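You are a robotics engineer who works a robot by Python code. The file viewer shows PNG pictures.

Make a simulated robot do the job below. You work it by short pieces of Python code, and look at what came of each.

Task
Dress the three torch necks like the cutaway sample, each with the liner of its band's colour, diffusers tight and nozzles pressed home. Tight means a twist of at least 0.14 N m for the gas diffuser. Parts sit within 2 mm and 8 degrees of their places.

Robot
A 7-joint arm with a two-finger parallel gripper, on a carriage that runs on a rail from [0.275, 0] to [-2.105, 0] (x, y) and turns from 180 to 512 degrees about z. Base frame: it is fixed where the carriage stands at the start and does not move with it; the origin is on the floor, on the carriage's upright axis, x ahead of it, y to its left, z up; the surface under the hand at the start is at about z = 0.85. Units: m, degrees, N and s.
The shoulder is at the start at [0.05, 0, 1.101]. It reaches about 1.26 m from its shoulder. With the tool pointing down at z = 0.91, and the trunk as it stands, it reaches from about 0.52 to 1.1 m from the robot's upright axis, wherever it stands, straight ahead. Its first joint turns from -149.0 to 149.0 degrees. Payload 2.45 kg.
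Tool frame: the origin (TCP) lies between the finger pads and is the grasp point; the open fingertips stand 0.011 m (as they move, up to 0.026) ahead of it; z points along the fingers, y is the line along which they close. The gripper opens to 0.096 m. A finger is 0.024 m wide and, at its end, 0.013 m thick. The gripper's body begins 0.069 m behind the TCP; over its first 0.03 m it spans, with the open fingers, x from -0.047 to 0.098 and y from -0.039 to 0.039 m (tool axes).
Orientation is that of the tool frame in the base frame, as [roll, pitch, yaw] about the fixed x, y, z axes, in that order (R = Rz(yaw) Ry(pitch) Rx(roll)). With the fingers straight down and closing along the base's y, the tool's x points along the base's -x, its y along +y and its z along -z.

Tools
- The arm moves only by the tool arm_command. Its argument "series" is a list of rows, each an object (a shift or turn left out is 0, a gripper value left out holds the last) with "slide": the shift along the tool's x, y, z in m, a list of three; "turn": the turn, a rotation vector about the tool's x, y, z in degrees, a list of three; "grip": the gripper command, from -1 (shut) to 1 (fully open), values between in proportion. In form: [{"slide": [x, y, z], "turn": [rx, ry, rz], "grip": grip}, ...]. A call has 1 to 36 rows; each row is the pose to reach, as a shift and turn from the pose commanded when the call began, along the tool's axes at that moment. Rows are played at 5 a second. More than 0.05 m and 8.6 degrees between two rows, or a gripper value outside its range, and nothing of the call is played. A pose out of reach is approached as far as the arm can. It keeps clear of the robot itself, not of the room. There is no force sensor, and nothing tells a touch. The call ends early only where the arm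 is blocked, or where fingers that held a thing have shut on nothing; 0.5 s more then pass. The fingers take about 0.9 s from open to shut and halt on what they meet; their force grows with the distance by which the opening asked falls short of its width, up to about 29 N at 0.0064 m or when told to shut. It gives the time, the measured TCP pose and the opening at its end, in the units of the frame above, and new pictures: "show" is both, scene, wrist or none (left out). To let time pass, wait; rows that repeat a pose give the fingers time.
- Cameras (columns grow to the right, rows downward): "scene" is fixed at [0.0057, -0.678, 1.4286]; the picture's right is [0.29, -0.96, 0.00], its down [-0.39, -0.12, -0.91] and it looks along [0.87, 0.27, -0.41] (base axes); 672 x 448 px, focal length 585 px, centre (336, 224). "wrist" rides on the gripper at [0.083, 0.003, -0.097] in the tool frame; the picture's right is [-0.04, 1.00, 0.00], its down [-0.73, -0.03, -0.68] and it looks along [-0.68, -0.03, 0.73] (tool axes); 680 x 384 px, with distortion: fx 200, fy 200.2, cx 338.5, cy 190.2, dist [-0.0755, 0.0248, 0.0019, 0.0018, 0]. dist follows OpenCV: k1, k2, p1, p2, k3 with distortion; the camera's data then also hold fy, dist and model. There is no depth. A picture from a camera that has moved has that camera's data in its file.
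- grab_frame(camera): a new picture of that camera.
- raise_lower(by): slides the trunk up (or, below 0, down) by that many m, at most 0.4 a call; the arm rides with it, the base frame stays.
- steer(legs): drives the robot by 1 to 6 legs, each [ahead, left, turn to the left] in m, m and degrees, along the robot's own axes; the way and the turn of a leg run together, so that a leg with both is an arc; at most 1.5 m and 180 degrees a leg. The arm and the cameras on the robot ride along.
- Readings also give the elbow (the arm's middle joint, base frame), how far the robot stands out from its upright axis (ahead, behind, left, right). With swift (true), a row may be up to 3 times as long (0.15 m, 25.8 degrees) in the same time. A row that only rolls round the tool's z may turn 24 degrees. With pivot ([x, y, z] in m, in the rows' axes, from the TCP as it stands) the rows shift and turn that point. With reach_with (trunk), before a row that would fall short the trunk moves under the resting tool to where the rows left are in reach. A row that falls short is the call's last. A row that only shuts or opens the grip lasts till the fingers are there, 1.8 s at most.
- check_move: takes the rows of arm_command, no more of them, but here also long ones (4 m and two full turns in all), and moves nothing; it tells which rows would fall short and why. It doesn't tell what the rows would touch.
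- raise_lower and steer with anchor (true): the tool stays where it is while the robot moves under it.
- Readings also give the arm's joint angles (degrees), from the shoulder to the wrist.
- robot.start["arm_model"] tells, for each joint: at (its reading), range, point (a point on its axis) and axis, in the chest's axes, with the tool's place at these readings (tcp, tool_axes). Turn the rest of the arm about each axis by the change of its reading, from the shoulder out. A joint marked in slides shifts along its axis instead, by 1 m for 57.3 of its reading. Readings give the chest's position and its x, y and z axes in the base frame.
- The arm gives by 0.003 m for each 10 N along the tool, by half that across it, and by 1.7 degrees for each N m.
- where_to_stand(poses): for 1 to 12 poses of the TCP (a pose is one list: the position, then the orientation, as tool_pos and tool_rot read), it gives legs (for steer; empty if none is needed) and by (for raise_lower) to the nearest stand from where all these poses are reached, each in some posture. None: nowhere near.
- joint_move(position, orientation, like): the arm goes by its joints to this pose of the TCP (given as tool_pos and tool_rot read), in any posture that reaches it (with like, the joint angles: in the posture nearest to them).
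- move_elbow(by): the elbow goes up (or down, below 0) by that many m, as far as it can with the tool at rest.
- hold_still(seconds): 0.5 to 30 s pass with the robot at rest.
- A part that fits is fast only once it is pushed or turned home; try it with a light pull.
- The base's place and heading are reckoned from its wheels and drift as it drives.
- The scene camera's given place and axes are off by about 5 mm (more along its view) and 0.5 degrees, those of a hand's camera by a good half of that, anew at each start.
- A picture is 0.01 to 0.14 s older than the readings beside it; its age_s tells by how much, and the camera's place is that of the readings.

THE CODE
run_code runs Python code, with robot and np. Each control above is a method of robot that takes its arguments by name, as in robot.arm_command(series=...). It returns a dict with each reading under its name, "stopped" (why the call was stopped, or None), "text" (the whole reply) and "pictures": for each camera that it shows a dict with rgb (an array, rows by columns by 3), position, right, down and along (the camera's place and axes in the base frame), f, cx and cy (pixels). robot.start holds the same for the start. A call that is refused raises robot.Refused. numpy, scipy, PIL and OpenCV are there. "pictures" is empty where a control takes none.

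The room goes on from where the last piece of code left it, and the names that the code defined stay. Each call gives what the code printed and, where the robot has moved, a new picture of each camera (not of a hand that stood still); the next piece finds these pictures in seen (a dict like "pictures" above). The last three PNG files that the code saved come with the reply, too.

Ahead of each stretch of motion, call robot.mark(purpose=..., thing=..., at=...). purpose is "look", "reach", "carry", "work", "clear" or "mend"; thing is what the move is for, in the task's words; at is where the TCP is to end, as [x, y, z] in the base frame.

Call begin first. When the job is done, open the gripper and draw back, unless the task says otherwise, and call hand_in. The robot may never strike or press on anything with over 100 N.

Request:
begin()

```text
The code runs in /workdir/runs/start0.
time: 0.0
tool_pos: [0.9123, -0.0411, 1.2211]
tool_rot: [179.9, 0.1, -180.0]
gripper_width: 0.0958
joint angles: [2.7, 111.3, 12.9, 13.8, 0.0, -111.3, -2.7]
elbow: [0.8208, -0.0368, 1.4]
trunk travel left (down, up): [-0.606, 0.104]
robot x, y, heading: [-0.0007, -0.0006, -0.1]
stands out: [0.959, 2.315, 0.284, 0.219]
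chest position: [0.0004, 0.0, 1.1009]
chest axes: [[1.0, 0.0, 0.0], [0.0, 1.0, 0.0], [0.0, 0.0, 1.0]]
at 0 s; pictures: scene, wrist
```

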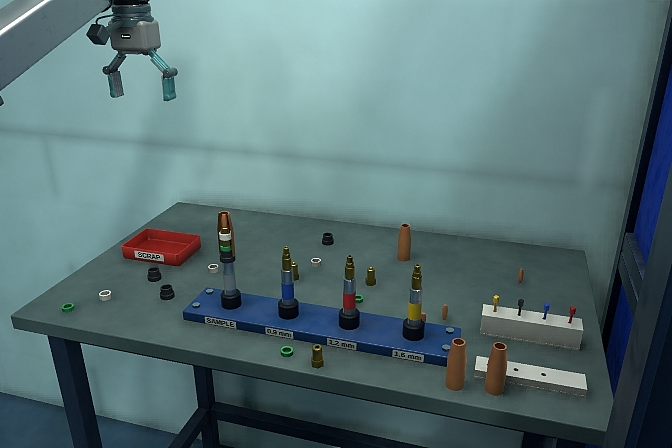

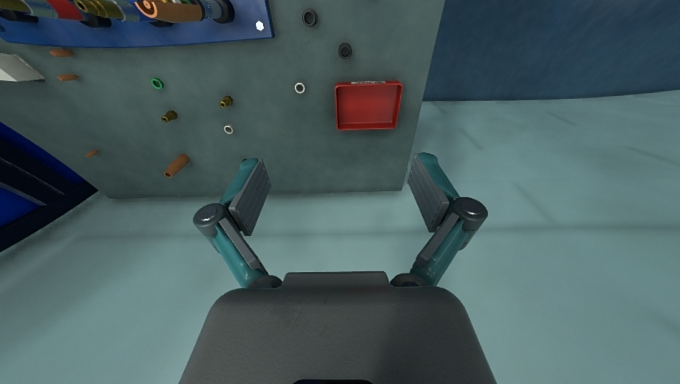

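```python
import cv2, json
from PIL import Image
s=robot.start
print(s.keys())
print(s['arm_model'])
print(s['text'])
for k,p in s['pictures'].items():
    print(k,{a:b for a,b in p.items() if a!='rgb'})
sc=s['pictures']['scene']['rgb']
def crop(img,x0,y0,x1,y1,k,name):
    im=Image.fromarray(np.asarray(img).astype(np.uint8)[y0:y1,x0:x1]).resize((int((x1-x0)*k),int((y1-y0)*k)),Image.LANCZOS); im.save(name)
crop(sc,170,190,400,380,6,'a.png')
crop(sc,380,200,610,410,6,'b.png')
crop(sc,30,200,260,350,6,'c.png')
```

```text
dict_keys(['stopped', 'text', 'time', 'tool_pos', 'tool_rot', 'gripper_width', 'joint angles', 'elbow', 'trunk travel left (down, up)', 'robot x, y, heading', 'stands out', 'chest position', 'chest axes', 'pictures', 'arm_model'])
{'at': [2.71, 111.31, 12.93, 13.81, 0.0, -111.31, -2.71], 'range': [[-147.0, 147.0], [38.0, 138.0], [0.0, 17.0], [0.0, 17.0], [-164.0, 164.0], [-115.0, 115.0], [-172.0, 172.0]], 'point': [[0.05, 0.0, -0.13], [0.05, 0.0, 0.0], [0.5764, -0.025, 0.2056], [0.8193, -0.0365, 0.3004], [0.8193, -0.0365, 0.3004], [0.9123, -0.0409, 0.3368], [0.9123, -0.0409, 0.2718]], 'axis': [[0.0, 0.0, -1.0], [-0.0474, -0.9989, 0.0], [0.9306, -0.0441, 0.3634], [0.9306, -0.0441, 0.3634], [0.9306, -0.0441, 0.3634], [-0.0474, -0.9989, 0.0], [0.0001, -0.0001, -1.0]], 'slides': [False, False, True, True, False, False, False], 'tcp': [0.9124, -0.0409, 0.1202], 'tool_axes': [[-1.0, 0.0, -0.0001], [0.0, 1.0, -0.0001], [0.0001, -0.0001, -1.0]]}
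time: 0.0
tool_pos: [0.9123, -0.0411, 1.2211]
tool_rot: [179.9, 0.1, -180.0]
gripper_width: 0.0958
joint angles: [2.7, 111.3, 12.9, 13.8, 0.0, -111.3, -2.7]
elbow: [0.8208, -0.0368, 1.4]
trunk travel left (down, up): [-0.606, 0.104]
robot x, y, heading: [-0.0007, -0.0006, -0.1]
stands out: [0.959, 2.315, 0.284, 0.219]
chest position: [0.0004, 0.0, 1.1009]
chest axes: [[1.0, 0.0, 0.0], [0.0, 1.0, 0.0], [0.0, 0.0, 1.0]]
scene {'position': array([ 0.0057, -0.678 ,  1.4286]), 'right': array([ 0.2919, -0.9565,  0.    ]), 'down': array([-0.3911, -0.1193, -0.9126]), 'along': array([ 0.8728,  0.2664, -0.4089]), 'f': 585.1, 'cx': 336.0, 'cy': 224.0, 'age_s': 0.094}
wrist {'position': array([ 0.8314, -0.0358,  1.3171]), 'right': array([ 0.0401,  0.9992, -0.0022]), 'down': array([ 0.7341, -0.028 ,  0.6784]), 'along': array([ 0.6779, -0.0288, -0.7346]), 'f': 200.0, 'cx': 338.5, 'cy': 190.2, 'fy': 200.2, 'dist': array([-0.0755,  0.0248,  0.0019,  0.0018,  0.    ]), 'model': 'radial', 'age_s': 0.022}
at 0 s; pictures: a.png, b.png, c.png
```

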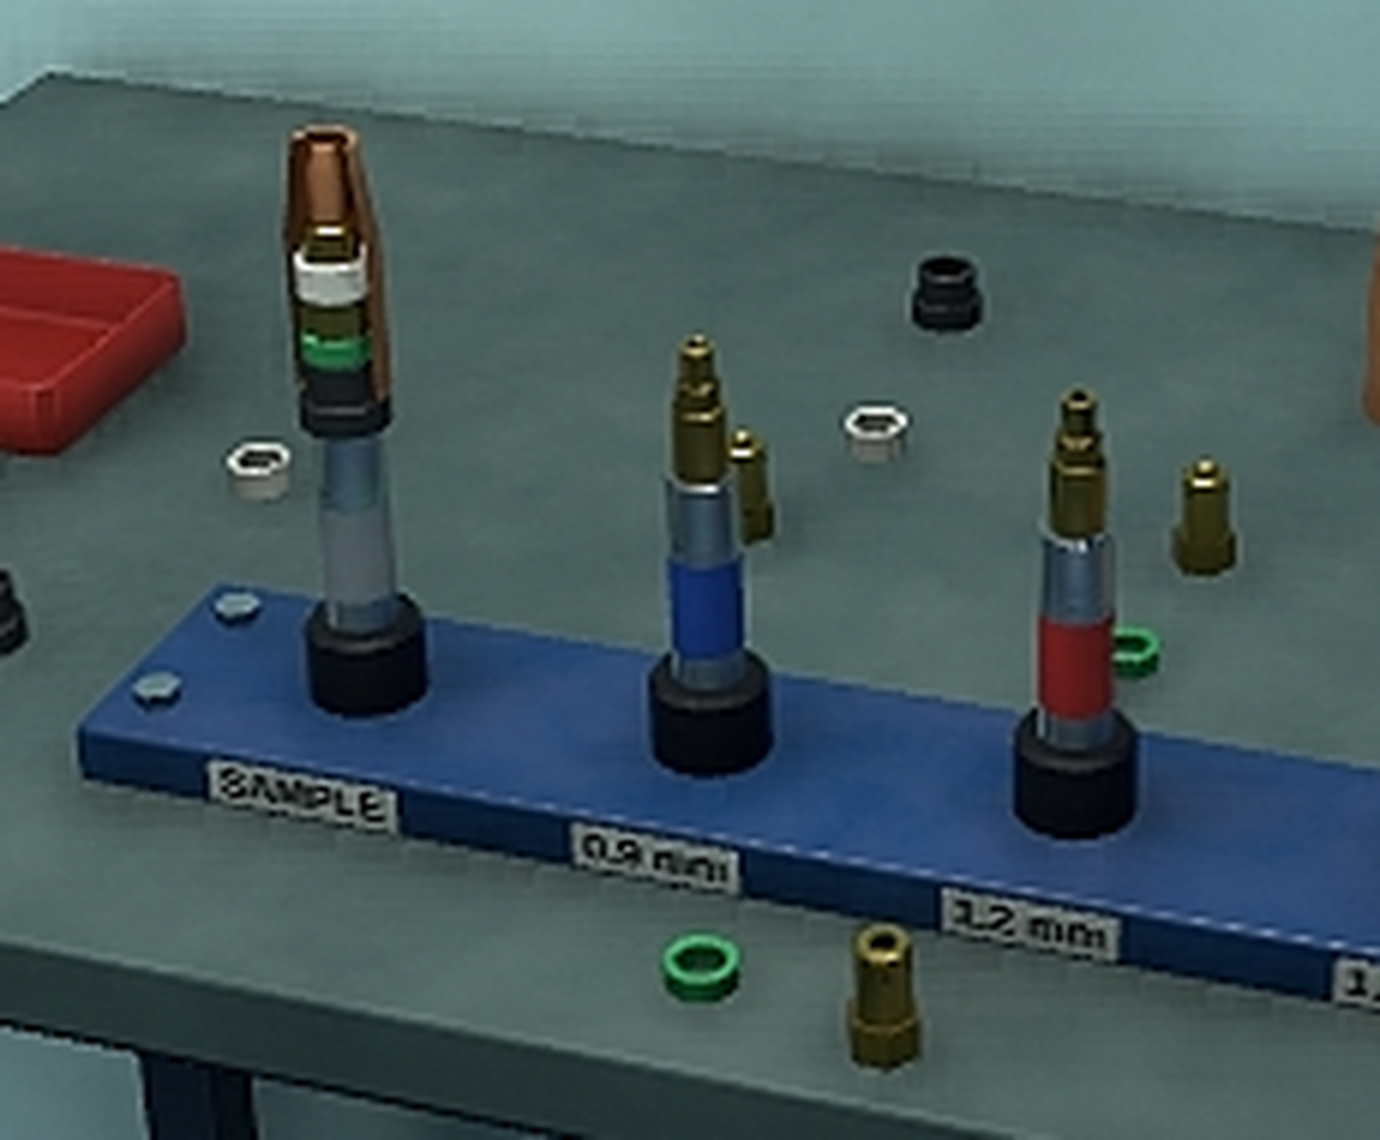

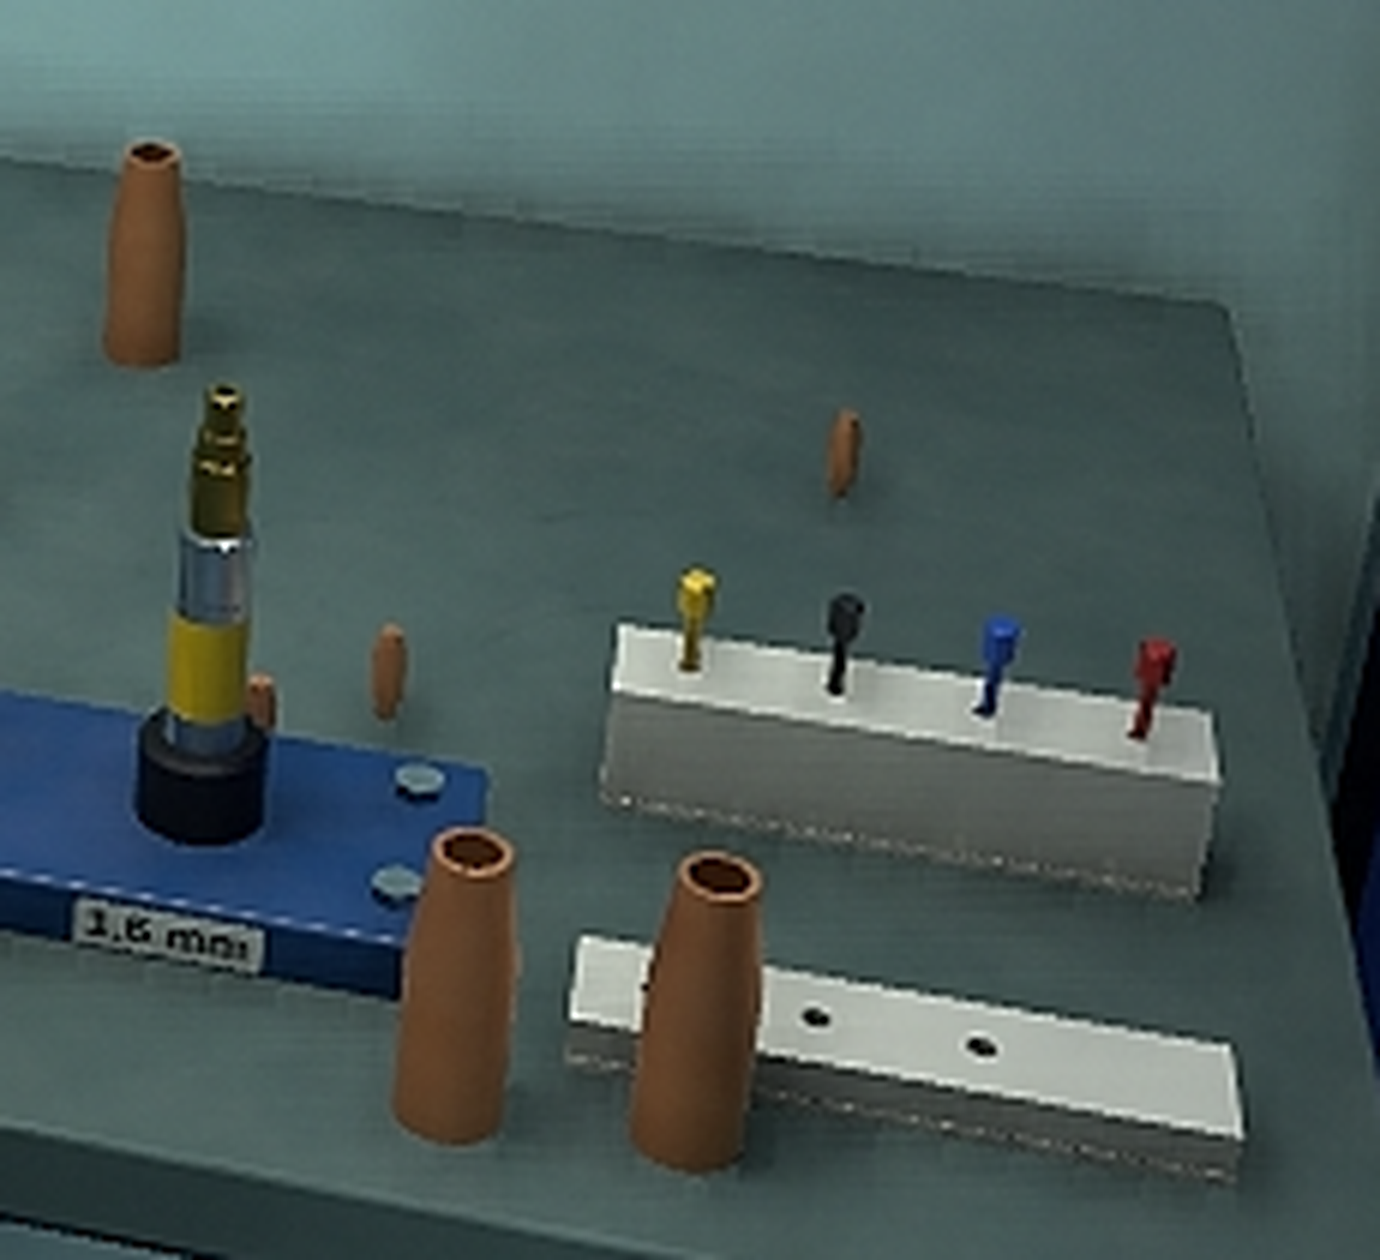

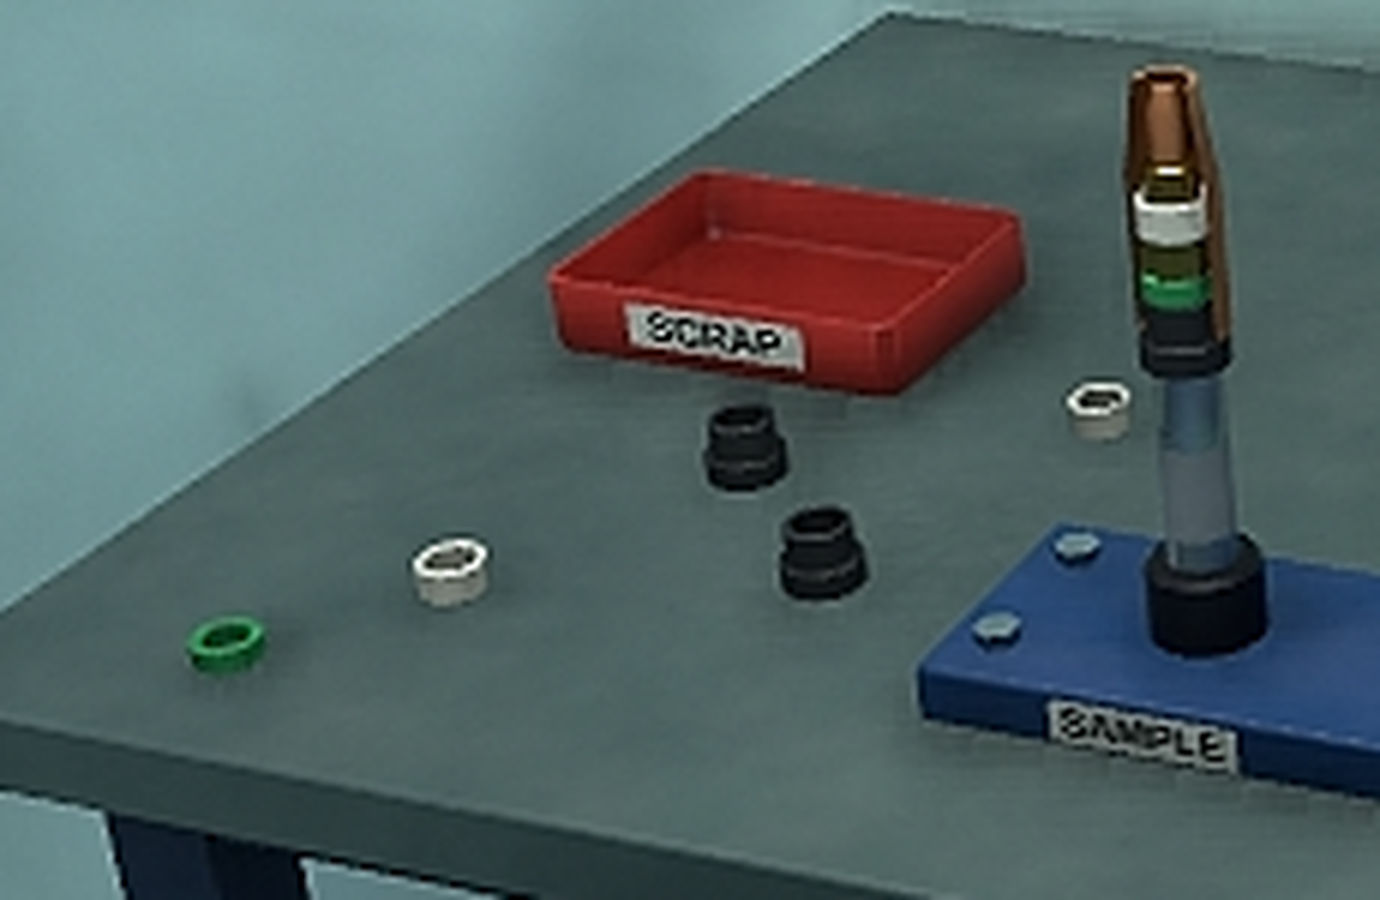

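```python
import time
def grab(cam,n=1):
    ims=[]
    for i in range(n):
        r=robot.grab_frame(camera=cam)
        p=r['pictures'][cam]; ims.append(p['rgb'].astype(float))
    p=dict(p); p['rgb']=np.mean(ims,0); p['sd']=np.std(ims,0).mean()
    return p
t=time.time()
S0=grab('scene',12); W0=grab('wrist',12)
print(S0['sd'], W0['sd'], time.time()-t)
def crop(img,x0,y0,x1,y1,k,name,gamma=1.0):
    a=np.clip(np.asarray(img,float),0,255)[y0:y1,x0:x1]
    a=255*(a/255)**gamma
    a=cv2.resize(a.astype(np.float32),None,fx=k,fy=k,interpolation=cv2.INTER_CUBIC)
    a=np.clip(a,0,255).astype(np.uint8)
    if name: Image.fromarray(a).save(name)
    return a
crop(S0['rgb'],200,200,310,320,10,'a.png',0.7)
crop(W0['rgb'],0,0,380,200,4,'b.png',0.7)
crop(S0['rgb'],390,250,540,350,10,'c.png',0.7)
print(robot.grab_frame(camera='scene')['text'])
```

```text
0.7630941173044019 4.56272265054511 5.640262126922607
taken
at 0 s; pictures: a.png, b.png, c.png
```

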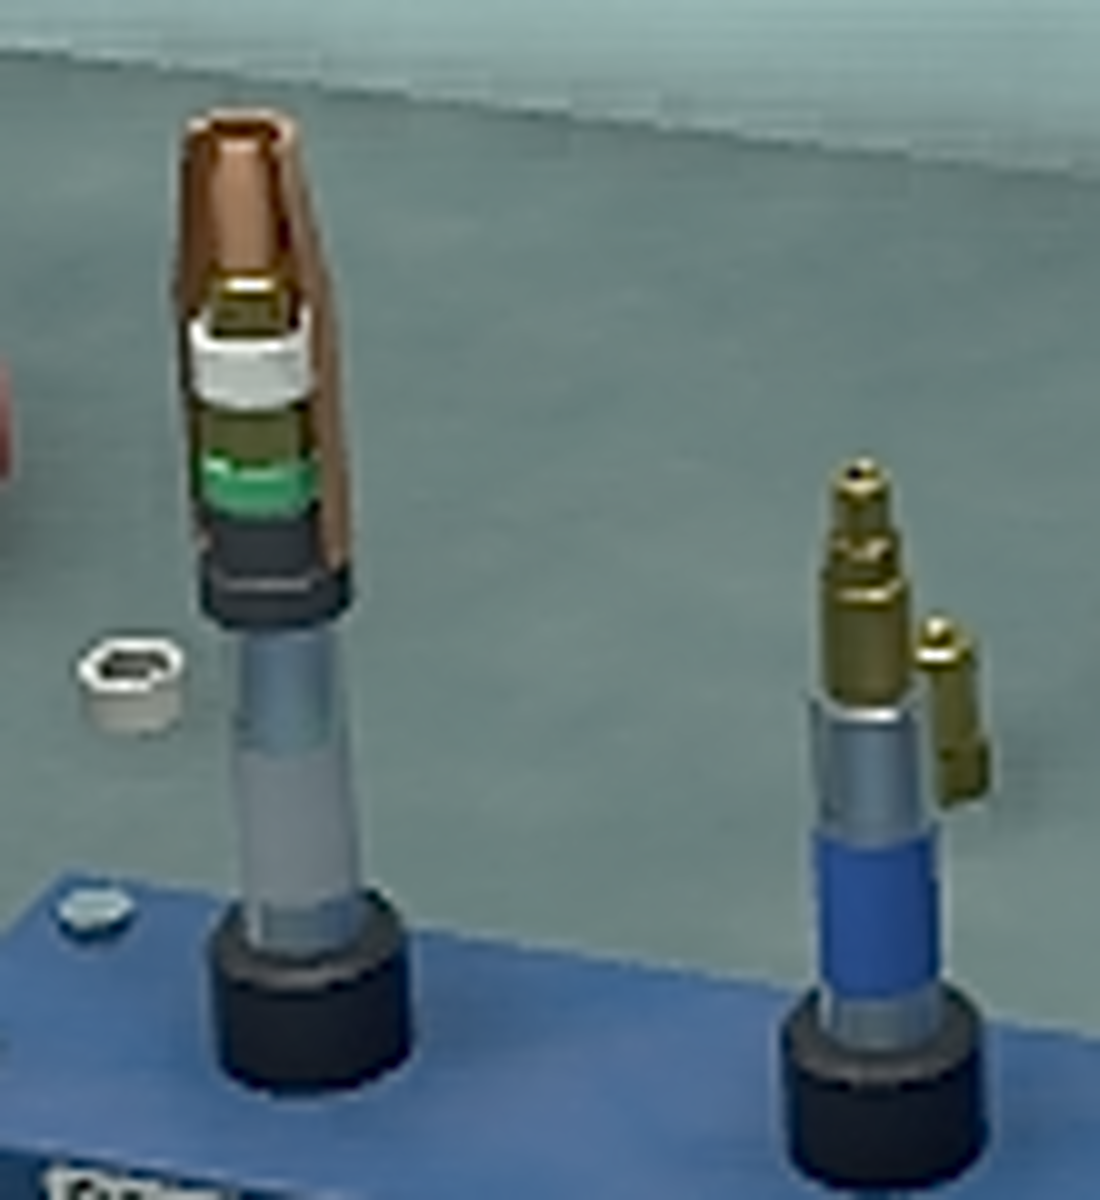

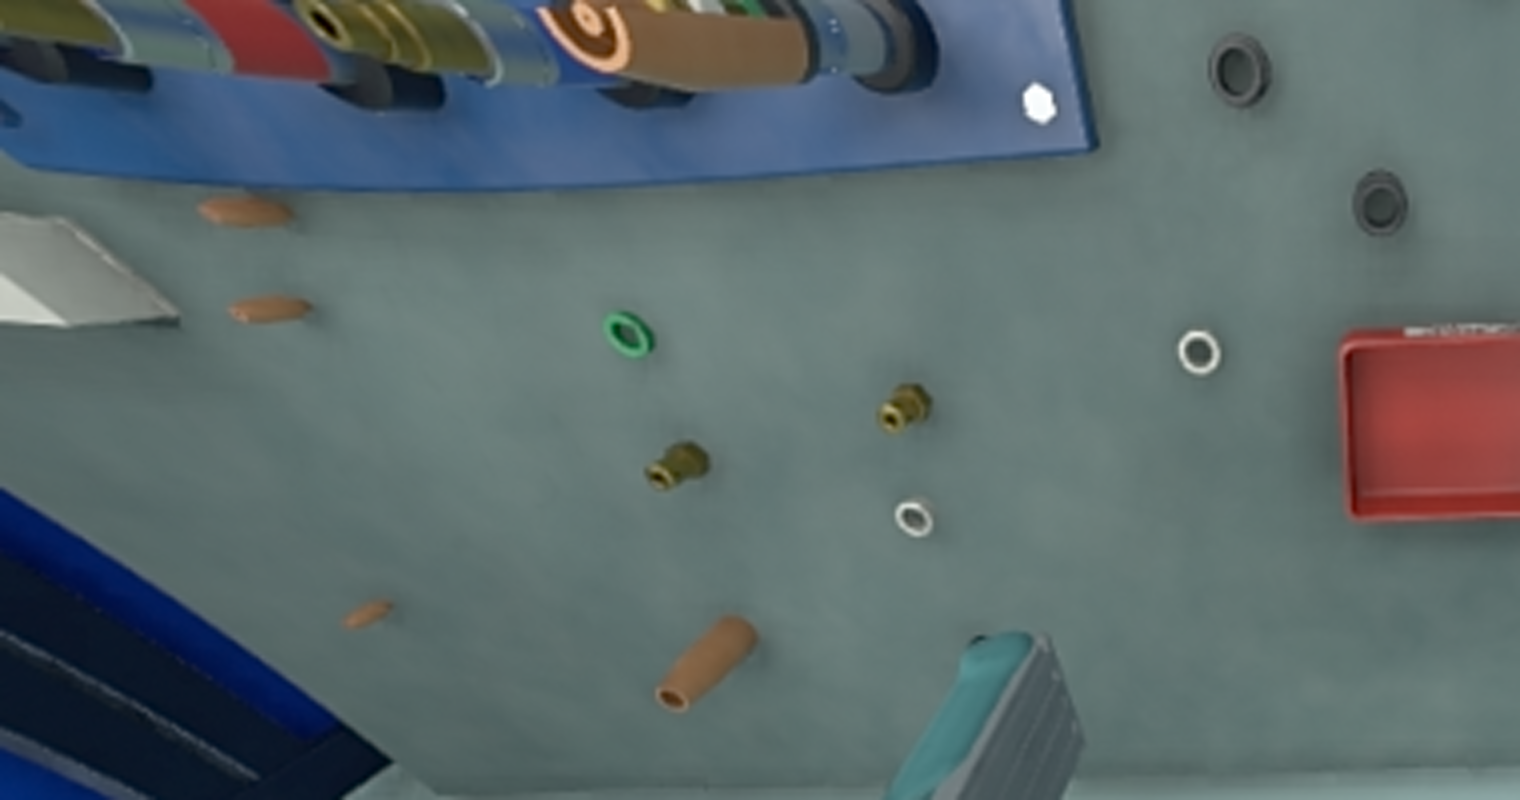

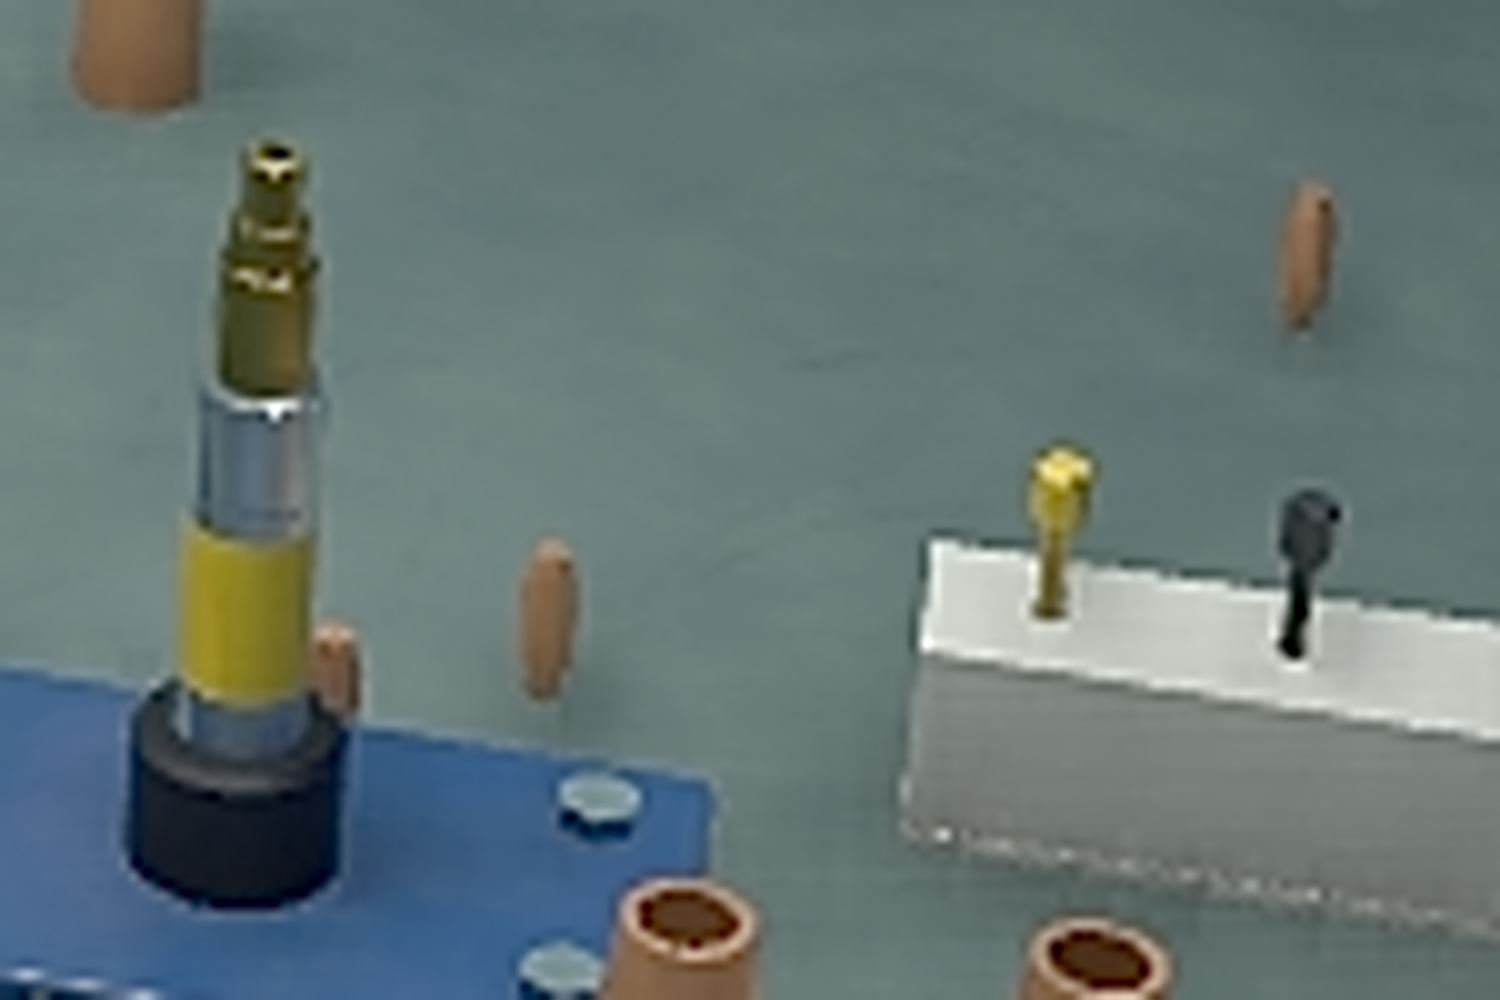

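```python
from scipy.spatial.transform import Rotation as Rot
from scipy.optimize import least_squares
np.set_printoptions(precision=4,suppress=True,linewidth=160)
def camR(p):
    M=np.array([p['right'],p['down'],p['along']],float)
    U,_,V=np.linalg.svd(M); return U@V
def proj(p,X):
    X=np.asarray(X,float)
    c=(X-p['position'])@camR(p).T
    x=c[...,0]/c[...,2]; y=c[...,1]/c[...,2]
    if 'dist' in p:
        k1,k2,p1,p2,k3=p['dist']; r2=x*x+y*y; q=1+k1*r2+k2*r2*r2+k3*r2**3
        x,y=x*q+2*p1*x*y+p2*(r2+2*x*x), y*q+p1*(r2+2*y*y)+2*p2*x*y
    return np.stack([p['f']*x+p['cx'],p.get('fy',p['f'])*y+p['cy']],-1)
def ray(p,uv):
    uv=np.asarray(uv,float)
    xd=(uv[...,0]-p['cx'])/p['f']; yd=(uv[...,1]-p['cy'])/p.get('fy',p['f'])
    x,y=xd.copy(),yd.copy()
    if 'dist' in p:
        k1,k2,p1,p2,k3=p['dist']
        for i in range(40):
            r2=x*x+y*y; q=1+k1*r2+k2*r2*r2+k3*r2**3
            x,y=(xd-2*p1*x*y-p2*(r2+2*x*x))/q,(yd-p1*(r2+2*y*y)-2*p2*x*y)/q
    d=np.stack([x,y,np.ones_like(x)],-1)@camR(p)
    return d/np.linalg.norm(d,axis=-1,keepdims=True)
def onz(p,uv,z):
    d=ray(p,uv); return p['position']+d*((z-p['position'][2])/d[...,2])[...,None]
def tri(obs):
    A=np.zeros((3,3)); b=np.zeros(3)
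    for p,uv in obs:
        d=ray(p,uv); M=np.eye(3)-np.outer(d,d); A+=M; b+=M@p['position']
    X=np.linalg.solve(A,b)
    return X,[proj(p,X)-uv for p,uv in obs]
def px(x0,y0,k,u,v): return np.array([x0+(u+.5)/k-.5,y0+(v+.5)/k-.5])
A=lambda u,v:px(170,190,6,u,v); B=lambda u,v:px(380,200,6,u,v); C=lambda u,v:px(30,200,6,u,v); Wp=lambda u,v:px(0,0,4,u,v)
for n,a,b in [('white1',A(259,459),Wp(1198,352)),('white2',A(876,422),Wp(913,519)),('green',A(1128,645),Wp(627,334)),('dif1',A(744,440),Wp(891,418)),('dif2',A(1206,470),Wp(659,477)),('noz',B(152,152),Wp(672,697)),('sampletip',A(325,145),Wp(590,18)),('neck1',A(697,343),Wp(322,20)),('tip3',B(848,410),Wp(346,622)),('tip2',B(391,626),Wp(233,311)),('tip1',B(260,677),Wp(204,209)),('ins1',C(742,418),Wp(1380,205)),('ins2',C(817,522),Wp(1237,70)),('bolt',A(237,604),Wp(1039,103))]:
    print(n,*tri([(S0,a),(W0,b)]))
```

```text
white1 [ 0.95   -0.1258  0.8574] [array([ 0.6405, -0.3093]), array([ 0.4449, -0.5103])]
white2 [ 1.0353 -0.3202  0.8592] [array([ 0.5357, -0.5213]), array([ 0.3726, -0.5074])]
green [ 0.9212 -0.4411  0.8554] [array([ 0.1146, -0.1145]), array([ 0.0864, -0.1088])]
dif1 [ 0.9675 -0.2963  0.8817] [array([ 0.0397, -0.0337]), array([ 0.0286, -0.0377])]
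dif2 [ 0.9902 -0.4484  0.8828] [array([ 0.0876, -0.1026]), array([ 0.0714, -0.0909])]
noz [ 1.1151 -0.4904  0.9272] [array([ 0.1775, -0.2845]), array([ 0.1674, -0.231 ])]
sampletip [ 0.8137 -0.2347  1.0432] [array([ 0.0204, -0.0135]), array([ 0.0217, -0.0333])]
neck1 [ 0.8126 -0.3446  0.9979] [array([-0.0358,  0.0312]), array([-0.0417,  0.0512])]
tip3 [ 1.0768 -0.7292  0.8816] [array([-0.1235,  0.2102]), array([-0.1484,  0.1428])]
tip2 [ 0.902  -0.6039  0.8814] [array([ 0.0692, -0.0888]), array([ 0.0839, -0.0699])]
tip1 [ 0.8642 -0.5715  0.8808] [array([-0.0095,  0.0112]), array([-0.0112,  0.0095])]
ins1 [ 0.8858 -0.0274  0.8672] [array([ 0.1925, -0.0427]), array([ 0.1522, -0.1495])]
ins2 [ 0.8319 -0.0891  0.8677] [array([ 0.0743, -0.0195]), array([ 0.0561, -0.0663])]
bolt [ 0.8381 -0.1778  0.8718] [array([ 0.2647, -0.1135]), array([ 0.1846, -0.2452])]
at 0 s; pictures: none, as the robot has not moved
```

```python
P={}
for n,uv,z in [('ins1',C(742,418),.8675),('ins2',C(817,522),.8675),('ins3',A(948,268),.8675),
 ('grn1',C(226,636),.855),('grn2',A(702,958),.855),('grn3',A(1128,645),.855),
 ('wht1',A(259,459),.858),('wht2',A(876,422),.858),('wht3',C(451,557),.858),
 ('dif1',A(744,440),.882),('dif2',A(1206,470),.882),('dif3',A(883,942),.882),
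 ('tip1',B(260,677),.881),('tip2',B(391,626),.881),('tip3',B(848,410),.881),
 ('noz1',B(152,152),.927),('noz2',B(473,851),.927),('noz3',B(720,875),.927),
 ('neck1',A(697,343),.998),('neck2',A(1078,399),.998),('neck3',B(225,393),.998),('sample',A(325,145),1.043),
 ('blkFL',B(603,803),.85),('blkFR',B(1198,898),.85),('tabFL',(12,317),.85),('tabFR',(608,432),.85),('tabBL',A(50,74),.85),('tabBR',B(1226,302),.85),('plFL',A(84,777),.85)]:
    P[n]=onz(S0,uv,z); print(n,P[n], 'r from x=0,.15,.275:',[round(float(np.hypot(P[n][0]-.05-b,P[n][1])),3) for b in (0,.15,.275)])
def zat(p,uv,xy):
    d=ray(p,uv); o=p['position']; t=((np.array(xy[:2])-o[:2])@d[:2])/(d[:2]@d[:2]); return o+t*d
print(zat(S0,B(611,690),P['blkFL']),zat(S0,B(1218,780),P['blkFR']))
zb=zat(S0,B(611,690),P['blkFL'])[2]
for n,a,b,c in [('linY',B(689,667),B(698,577),B(696,612)),('linK',B(836,691),B(847,602),B(845,637)),('linB',B(985,712),B(1002,626),B(999,660)),('linR',B(1138,736),B(1157,648),B(1154,682))]:
    X=onz(S0,a,zb); P[n]=zat(S0,b,X); print(n,X,P[n],zat(S0,c,X))
poses=[[*P[n][:2],0.88,180,0,180] for n in ['grn1','wht3','ins1','ins3','noz1','tip3','linR','noz3']]
print(robot.where_to_stand(poses=poses)['text'])
print(robot.where_to_stand(poses=poses[2:])['text'])
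print(robot.where_to_stand(poses=poses[:5]+poses[6:])['text'])
crop(S0['rgb'],0,0,220,130,6,'a.png',0.7)
crop(W0['rgb'],170,130,510,330,4,'b.png',0.7)
```

```text
ins1 [ 0.8851 -0.0275  0.8675] r from x=0,.15,.275: [0.836, 0.686, 0.561]
ins2 [ 0.8322 -0.0887  0.8675] r from x=0,.15,.275: [0.787, 0.638, 0.515]
ins3 [ 1.1438 -0.3108  0.8675] r from x=0,.15,.275: [1.137, 0.994, 0.876]
grn1 [0.7378 0.0592 0.855 ] r from x=0,.15,.275: [0.69, 0.541, 0.417]
grn2 [ 0.7314 -0.3727  0.855 ] r from x=0,.15,.275: [0.777, 0.649, 0.551]
grn3 [ 0.9214 -0.4408  0.855 ] r from x=0,.15,.275: [0.977, 0.845, 0.742]
wht1 [ 0.9475 -0.1257  0.858 ] r from x=0,.15,.275: [0.906, 0.758, 0.635]
wht2 [ 1.035  -0.3191  0.858 ] r from x=0,.15,.275: [1.035, 0.894, 0.778]
wht3 [0.7934 0.0197 0.858 ] r from x=0,.15,.275: [0.744, 0.594, 0.469]
dif1 [ 0.9668 -0.2965  0.882 ] r from x=0,.15,.275: [0.963, 0.822, 0.707]
dif2 [ 0.9912 -0.448   0.882 ] r from x=0,.15,.275: [1.042, 0.909, 0.803]
dif3 [ 0.7174 -0.4295  0.882 ] r from x=0,.15,.275: [0.794, 0.672, 0.582]
tip1 [ 0.864  -0.5716  0.881 ] r from x=0,.15,.275: [0.995, 0.876, 0.786]
tip2 [ 0.9024 -0.6038  0.881 ] r from x=0,.15,.275: [1.045, 0.926, 0.835]
tip3 [ 1.079  -0.7294  0.881 ] r from x=0,.15,.275: [1.261, 1.142, 1.049]
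noz1 [ 1.114  -0.4903  0.927 ] r from x=0,.15,.275: [1.171, 1.037, 0.929]
noz2 [ 0.7304 -0.6421  0.927 ] r from x=0,.15,.275: [0.936, 0.833, 0.759]
noz3 [ 0.7379 -0.6996  0.927 ] r from x=0,.15,.275: [0.981, 0.882, 0.812]
neck1 [ 0.8124 -0.3448  0.998 ] r from x=0,.15,.275: [0.837, 0.703, 0.597]
neck2 [ 0.8107 -0.4545  0.998 ] r from x=0,.15,.275: [0.886, 0.761, 0.665]
neck3 [ 0.8122 -0.5638  0.998 ] r from x=0,.15,.275: [0.948, 0.832, 0.745]
sample [ 0.8141 -0.2344  1.043 ] r from x=0,.15,.275: [0.799, 0.657, 0.542]
blkFL [ 0.8758 -0.6695  0.85  ] r from x=0,.15,.275: [1.063, 0.951, 0.867]
blkFR [ 0.8775 -0.8281  0.85  ] r from x=0,.15,.275: [1.171, 1.07, 0.996]
tabFL [0.6836 0.1337 0.85  ] r from x=0,.15,.275: [0.648, 0.502, 0.383]
tabFR [ 0.6917 -0.8521  0.85  ] r from x=0,.15,.275: [1.067, 0.984, 0.928]
tabBL [1.2554 0.1399 0.85  ] r from x=0,.15,.275: [1.213, 1.065, 0.941]
tabBR [ 1.2666 -0.8636  0.85  ] r from x=0,.15,.275: [1.492, 1.372, 1.278]
plFL [ 0.7671 -0.1628  0.85  ] r from x=0,.15,.275: [0.735, 0.59, 0.471]
[ 0.8758 -0.668   0.8876] [ 0.8777 -0.8271  0.8881]
linY [ 0.8944 -0.6882  0.8876] [ 0.8944 -0.6875  0.917 ] [ 0.8944 -0.6882  0.9057]
linK [ 0.8937 -0.7283  0.8876] [ 0.8937 -0.7276  0.9164] [ 0.8937 -0.7285  0.9053]
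linB [ 0.8947 -0.768   0.8876] [ 0.8947 -0.7685  0.9155] [ 0.8946 -0.7692  0.9048]
linR [ 0.8945 -0.8079  0.8876] [ 0.8945 -0.8084  0.9159] [ 0.8943 -0.8092  0.9054]
legs: None
by: None
legs: None
by: None
legs: None
by: None
at 0 s; pictures: scene, wrist, a.png, b.png
```

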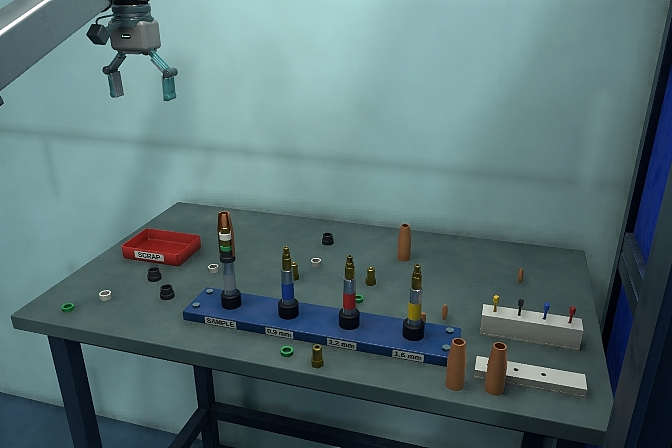

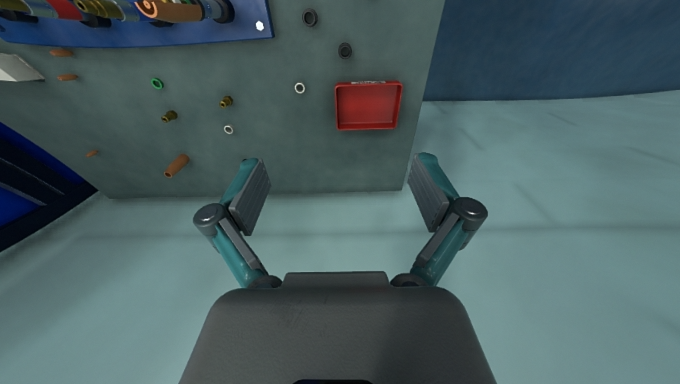

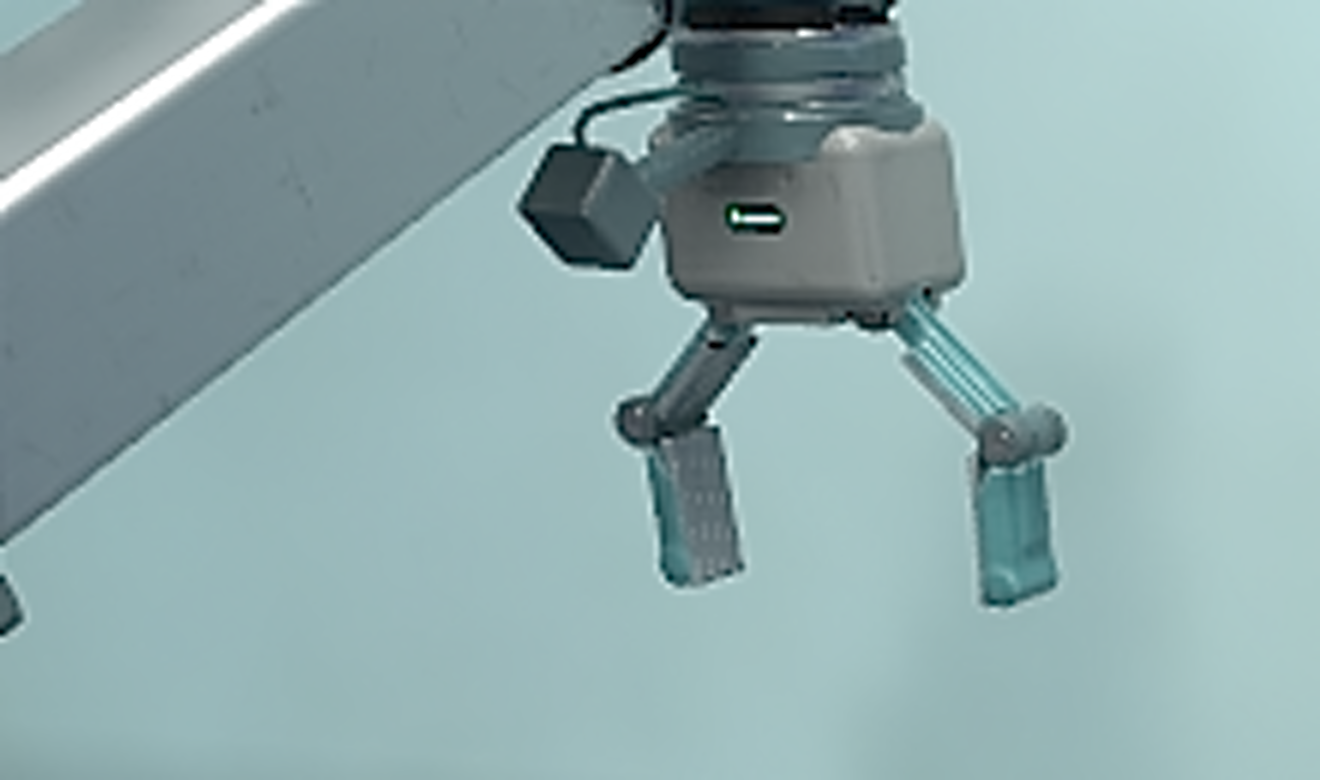

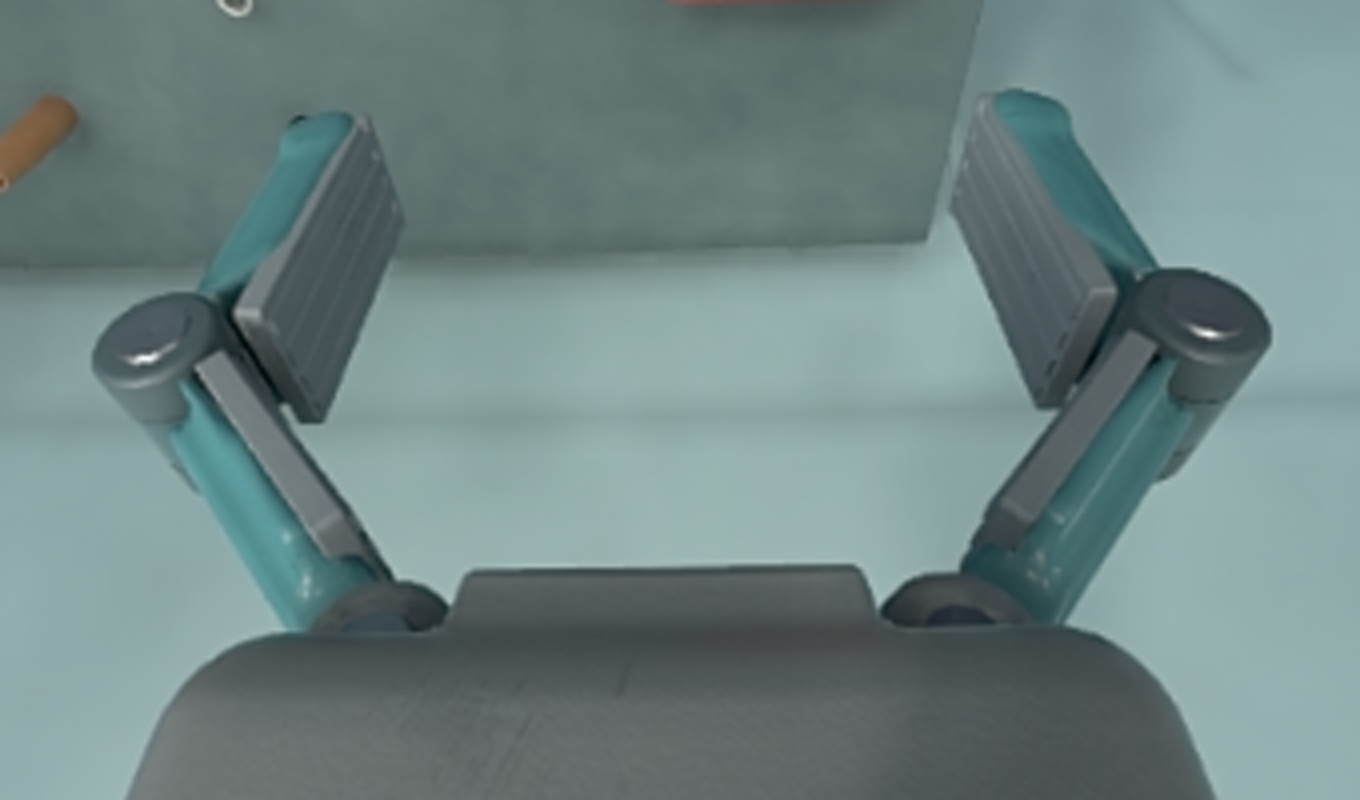

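```python
robot.mark(purpose='reach',thing='insulator',at=[0.885,-0.027,0.885])
r=robot.raise_lower(by=0.095,anchor=True); print(r['text'])
r=robot.steer(legs=[[0.21,0,0]],anchor=True); print(r['text'])
print({k:v for k,v in r.items() if k not in('text','pictures')})
W1=grab('wrist',12); S1=grab('scene',4)
print({a:b for a,b in W1.items() if a!='rgb'}); print({a:b for a,b in S1.items() if a!='rgb'})
last=r
```

```text
time: 1.9
tool_pos: [0.9124, -0.041, 1.2206]
tool_rot: [179.9, 0.1, -180.0]
gripper_width: 0.0958
joint angles: [2.7, 105.7, 12.1, 13.0, 0.0, -105.7, -2.7]
elbow: [0.8181, -0.0354, 1.4093]
trunk travel left (down, up): [-0.701, 0.009]
robot x, y, heading: [-0.0007, -0.0006, -0.1]
stands out: [0.959, 2.315, 0.284, 0.218]
chest position: [-0.0002, -0.001, 1.1938]
chest axes: [[1.0, 0.0, 0.0], [0.0, 1.0, 0.0], [0.0, 0.0, 1.0]]
time: 7.0
tool_pos: [0.9117, -0.0449, 1.2217]
tool_rot: [-180.0, 0.0, 179.7]
gripper_width: 0.0958
joint angles: [3.6, 110.5, 6.4, 7.2, 0.0, -110.4, -3.6]
elbow: [0.8186, -0.0371, 1.4015]
trunk travel left (down, up): [-0.699, 0.011]
robot x, y, heading: [0.2111, -0.0006, -0.1]
stands out: [0.75, 2.525, 0.284, 0.218]
chest position: [0.2101, -0.0001, 1.1942]
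chest axes: [[1.0, -0.0043, -0.0001], [0.0043, 1.0, 0.0], [0.0001, 0.0, 1.0]]
{'stopped': None, 'time': 7.0, 'tool_pos': [0.9117, -0.0449, 1.2217], 'tool_rot': [-180.0, 0.0, 179.7], 'gripper_width': 0.0958, 'joint angles': [3.6, 110.5, 6.4, 7.2, 0.0, -110.4, -3.6], 'elbow': [0.8186, -0.0371, 1.4015], 'trunk travel left (down, up)': [-0.699, 0.011], 'robot x, y, heading': [0.2111, -0.0006, -0.1], 'stands out': [0.75, 2.525, 0.284, 0.218], 'chest position': [0.2101, -0.0001, 1.1942], 'chest axes': [[1.0, -0.0043, -0.0001], [0.0043, 1.0, 0.0], [0.0001, 0.0, 1.0]]}
{'position': array([ 0.8313, -0.0401,  1.3181]), 'right': array([ 0.0459,  0.9989, -0.0001]), 'down': array([ 0.7339, -0.0336,  0.6785]), 'along': array([ 0.6778, -0.0312, -0.7346]), 'f': 200.0, 'cx': 338.5, 'cy': 190.2, 'fy': 200.2, 'dist': array([-0.0755,  0.0248,  0.0019,  0.0018,  0.    ]), 'model': 'radial', 'age_s': 0.033, 'sd': np.float64(4.209044400067618)}
{'position': array([ 0.0057, -0.678 ,  1.4286]), 'right': array([ 0.2919, -0.9565,  0.    ]), 'down': array([-0.3911, -0.1193, -0.9126]), 'along': array([ 0.8728,  0.2664, -0.4089]), 'f': 585.1, 'cx': 336.0, 'cy': 224.0, 'age_s': 0.071, 'sd': np.float64(0.6444874647291939)}
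at 7 s; pictures: scene, wrist
```

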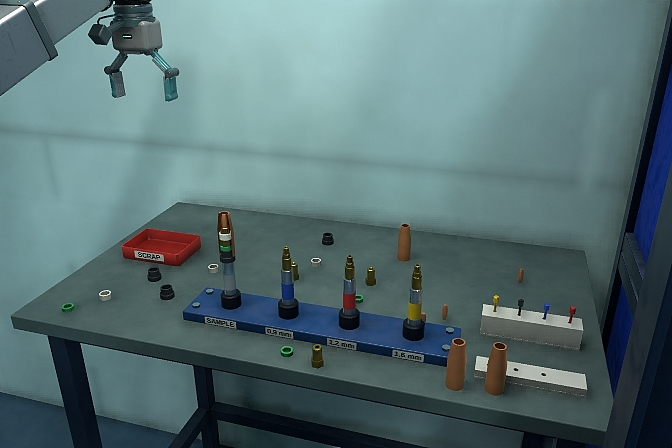

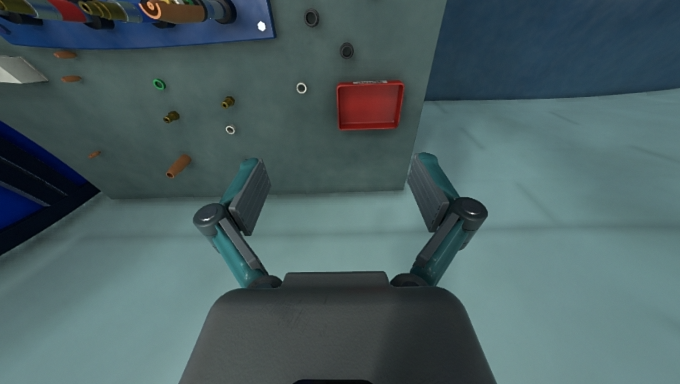

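```python
def lk(p0,p1,uv,win=10):
    g0=p0['rgb'].mean(2).astype(np.uint8); g1=p1['rgb'].mean(2).astype(np.uint8)
    q,st,e=cv2.calcOpticalFlowPyrLK(g0,g1,np.float32([uv]),None,winSize=(2*win+1,2*win+1),maxLevel=1)
    return q[0]
for uv,z in [(Wp(1198,352),.858),(Wp(913,519),.858),(Wp(627,334),.855),(Wp(1380,205),.865),(Wp(1237,70),.865),(Wp(1039,103),.871),(Wp(590,30),1.043)]:
    X=onz(W0,uv,z); q=lk(W0,W1,uv); print(q-uv,proj(W1,X)-uv,(onz(W1,q,z)-X)*1000)
print(robot.check_move(series=[{'slide':[0.027,0.017,0.3]}])['text'])
print(robot.check_move(series=[{'slide':[-0.167,-0.685,0.325]}])['text'])
print(robot.check_move(series=[{'slide':[0.174,0.104,0.345]},{'slide':[0.174,0.104,0.24]}])['text'])
print(robot.check_move(series=[{'slide':[0.017,-0.763,0.29]},{'slide':[0.017,-0.763,0.2]}])['text'])
print(robot.grab_frame(camera='wrist').keys())
print([ (lambda p:(p['position'],p['right']))(robot.grab_frame(camera='wrist')['pictures']['wrist']) for i in range(3)])
```

```text
[1.6669 0.0704] [1.948  0.0498] [ 0.0054 -0.6156  0.    ]
[1.8035 0.3212] [2.0427 0.4313] [-0.3342 -0.4983  0.    ]
[2.0389 0.816 ] [2.4077 1.0381] [-0.4847 -0.5322  0.    ]
[1.8312 0.1132] [ 1.9101 -0.1768] [ 0.4752 -0.1602  0.    ]
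[1.7262 0.119 ] [1.9808 0.1124] [-0.0164 -0.4502  0.    ]
[1.8649 0.3344] [2.128  0.4278] [-0.1633 -0.4339  0.    ]
[3.7018 1.2003] [4.8621 1.6551] [-0.3474 -0.9422  0.    ]
every row is in reach
would fall short: row 1 (row 1: joint 3, 4 at its end (1 is at the shoulder); short by 0.057 m and 0.0 degrees; no clear posture reaches the last pose from here; with reach_with the robot looks for a place from which the rows are in reach)
every row is in reach
every row is in reach
dict_keys(['stopped', 'text', 'taken', 'pictures'])
[(array([ 0.8313, -0.0401,  1.3181]), array([ 0.0459,  0.9989, -0.0001])), (array([ 0.8313, -0.0401,  1.3181]), array([ 0.0459,  0.9989, -0.0001])), (array([ 0.8313, -0.0401,  1.3181]), array([ 0.0459,  0.9989, -0.0001]))]
at 7 s; pictures: scene, wrist
```

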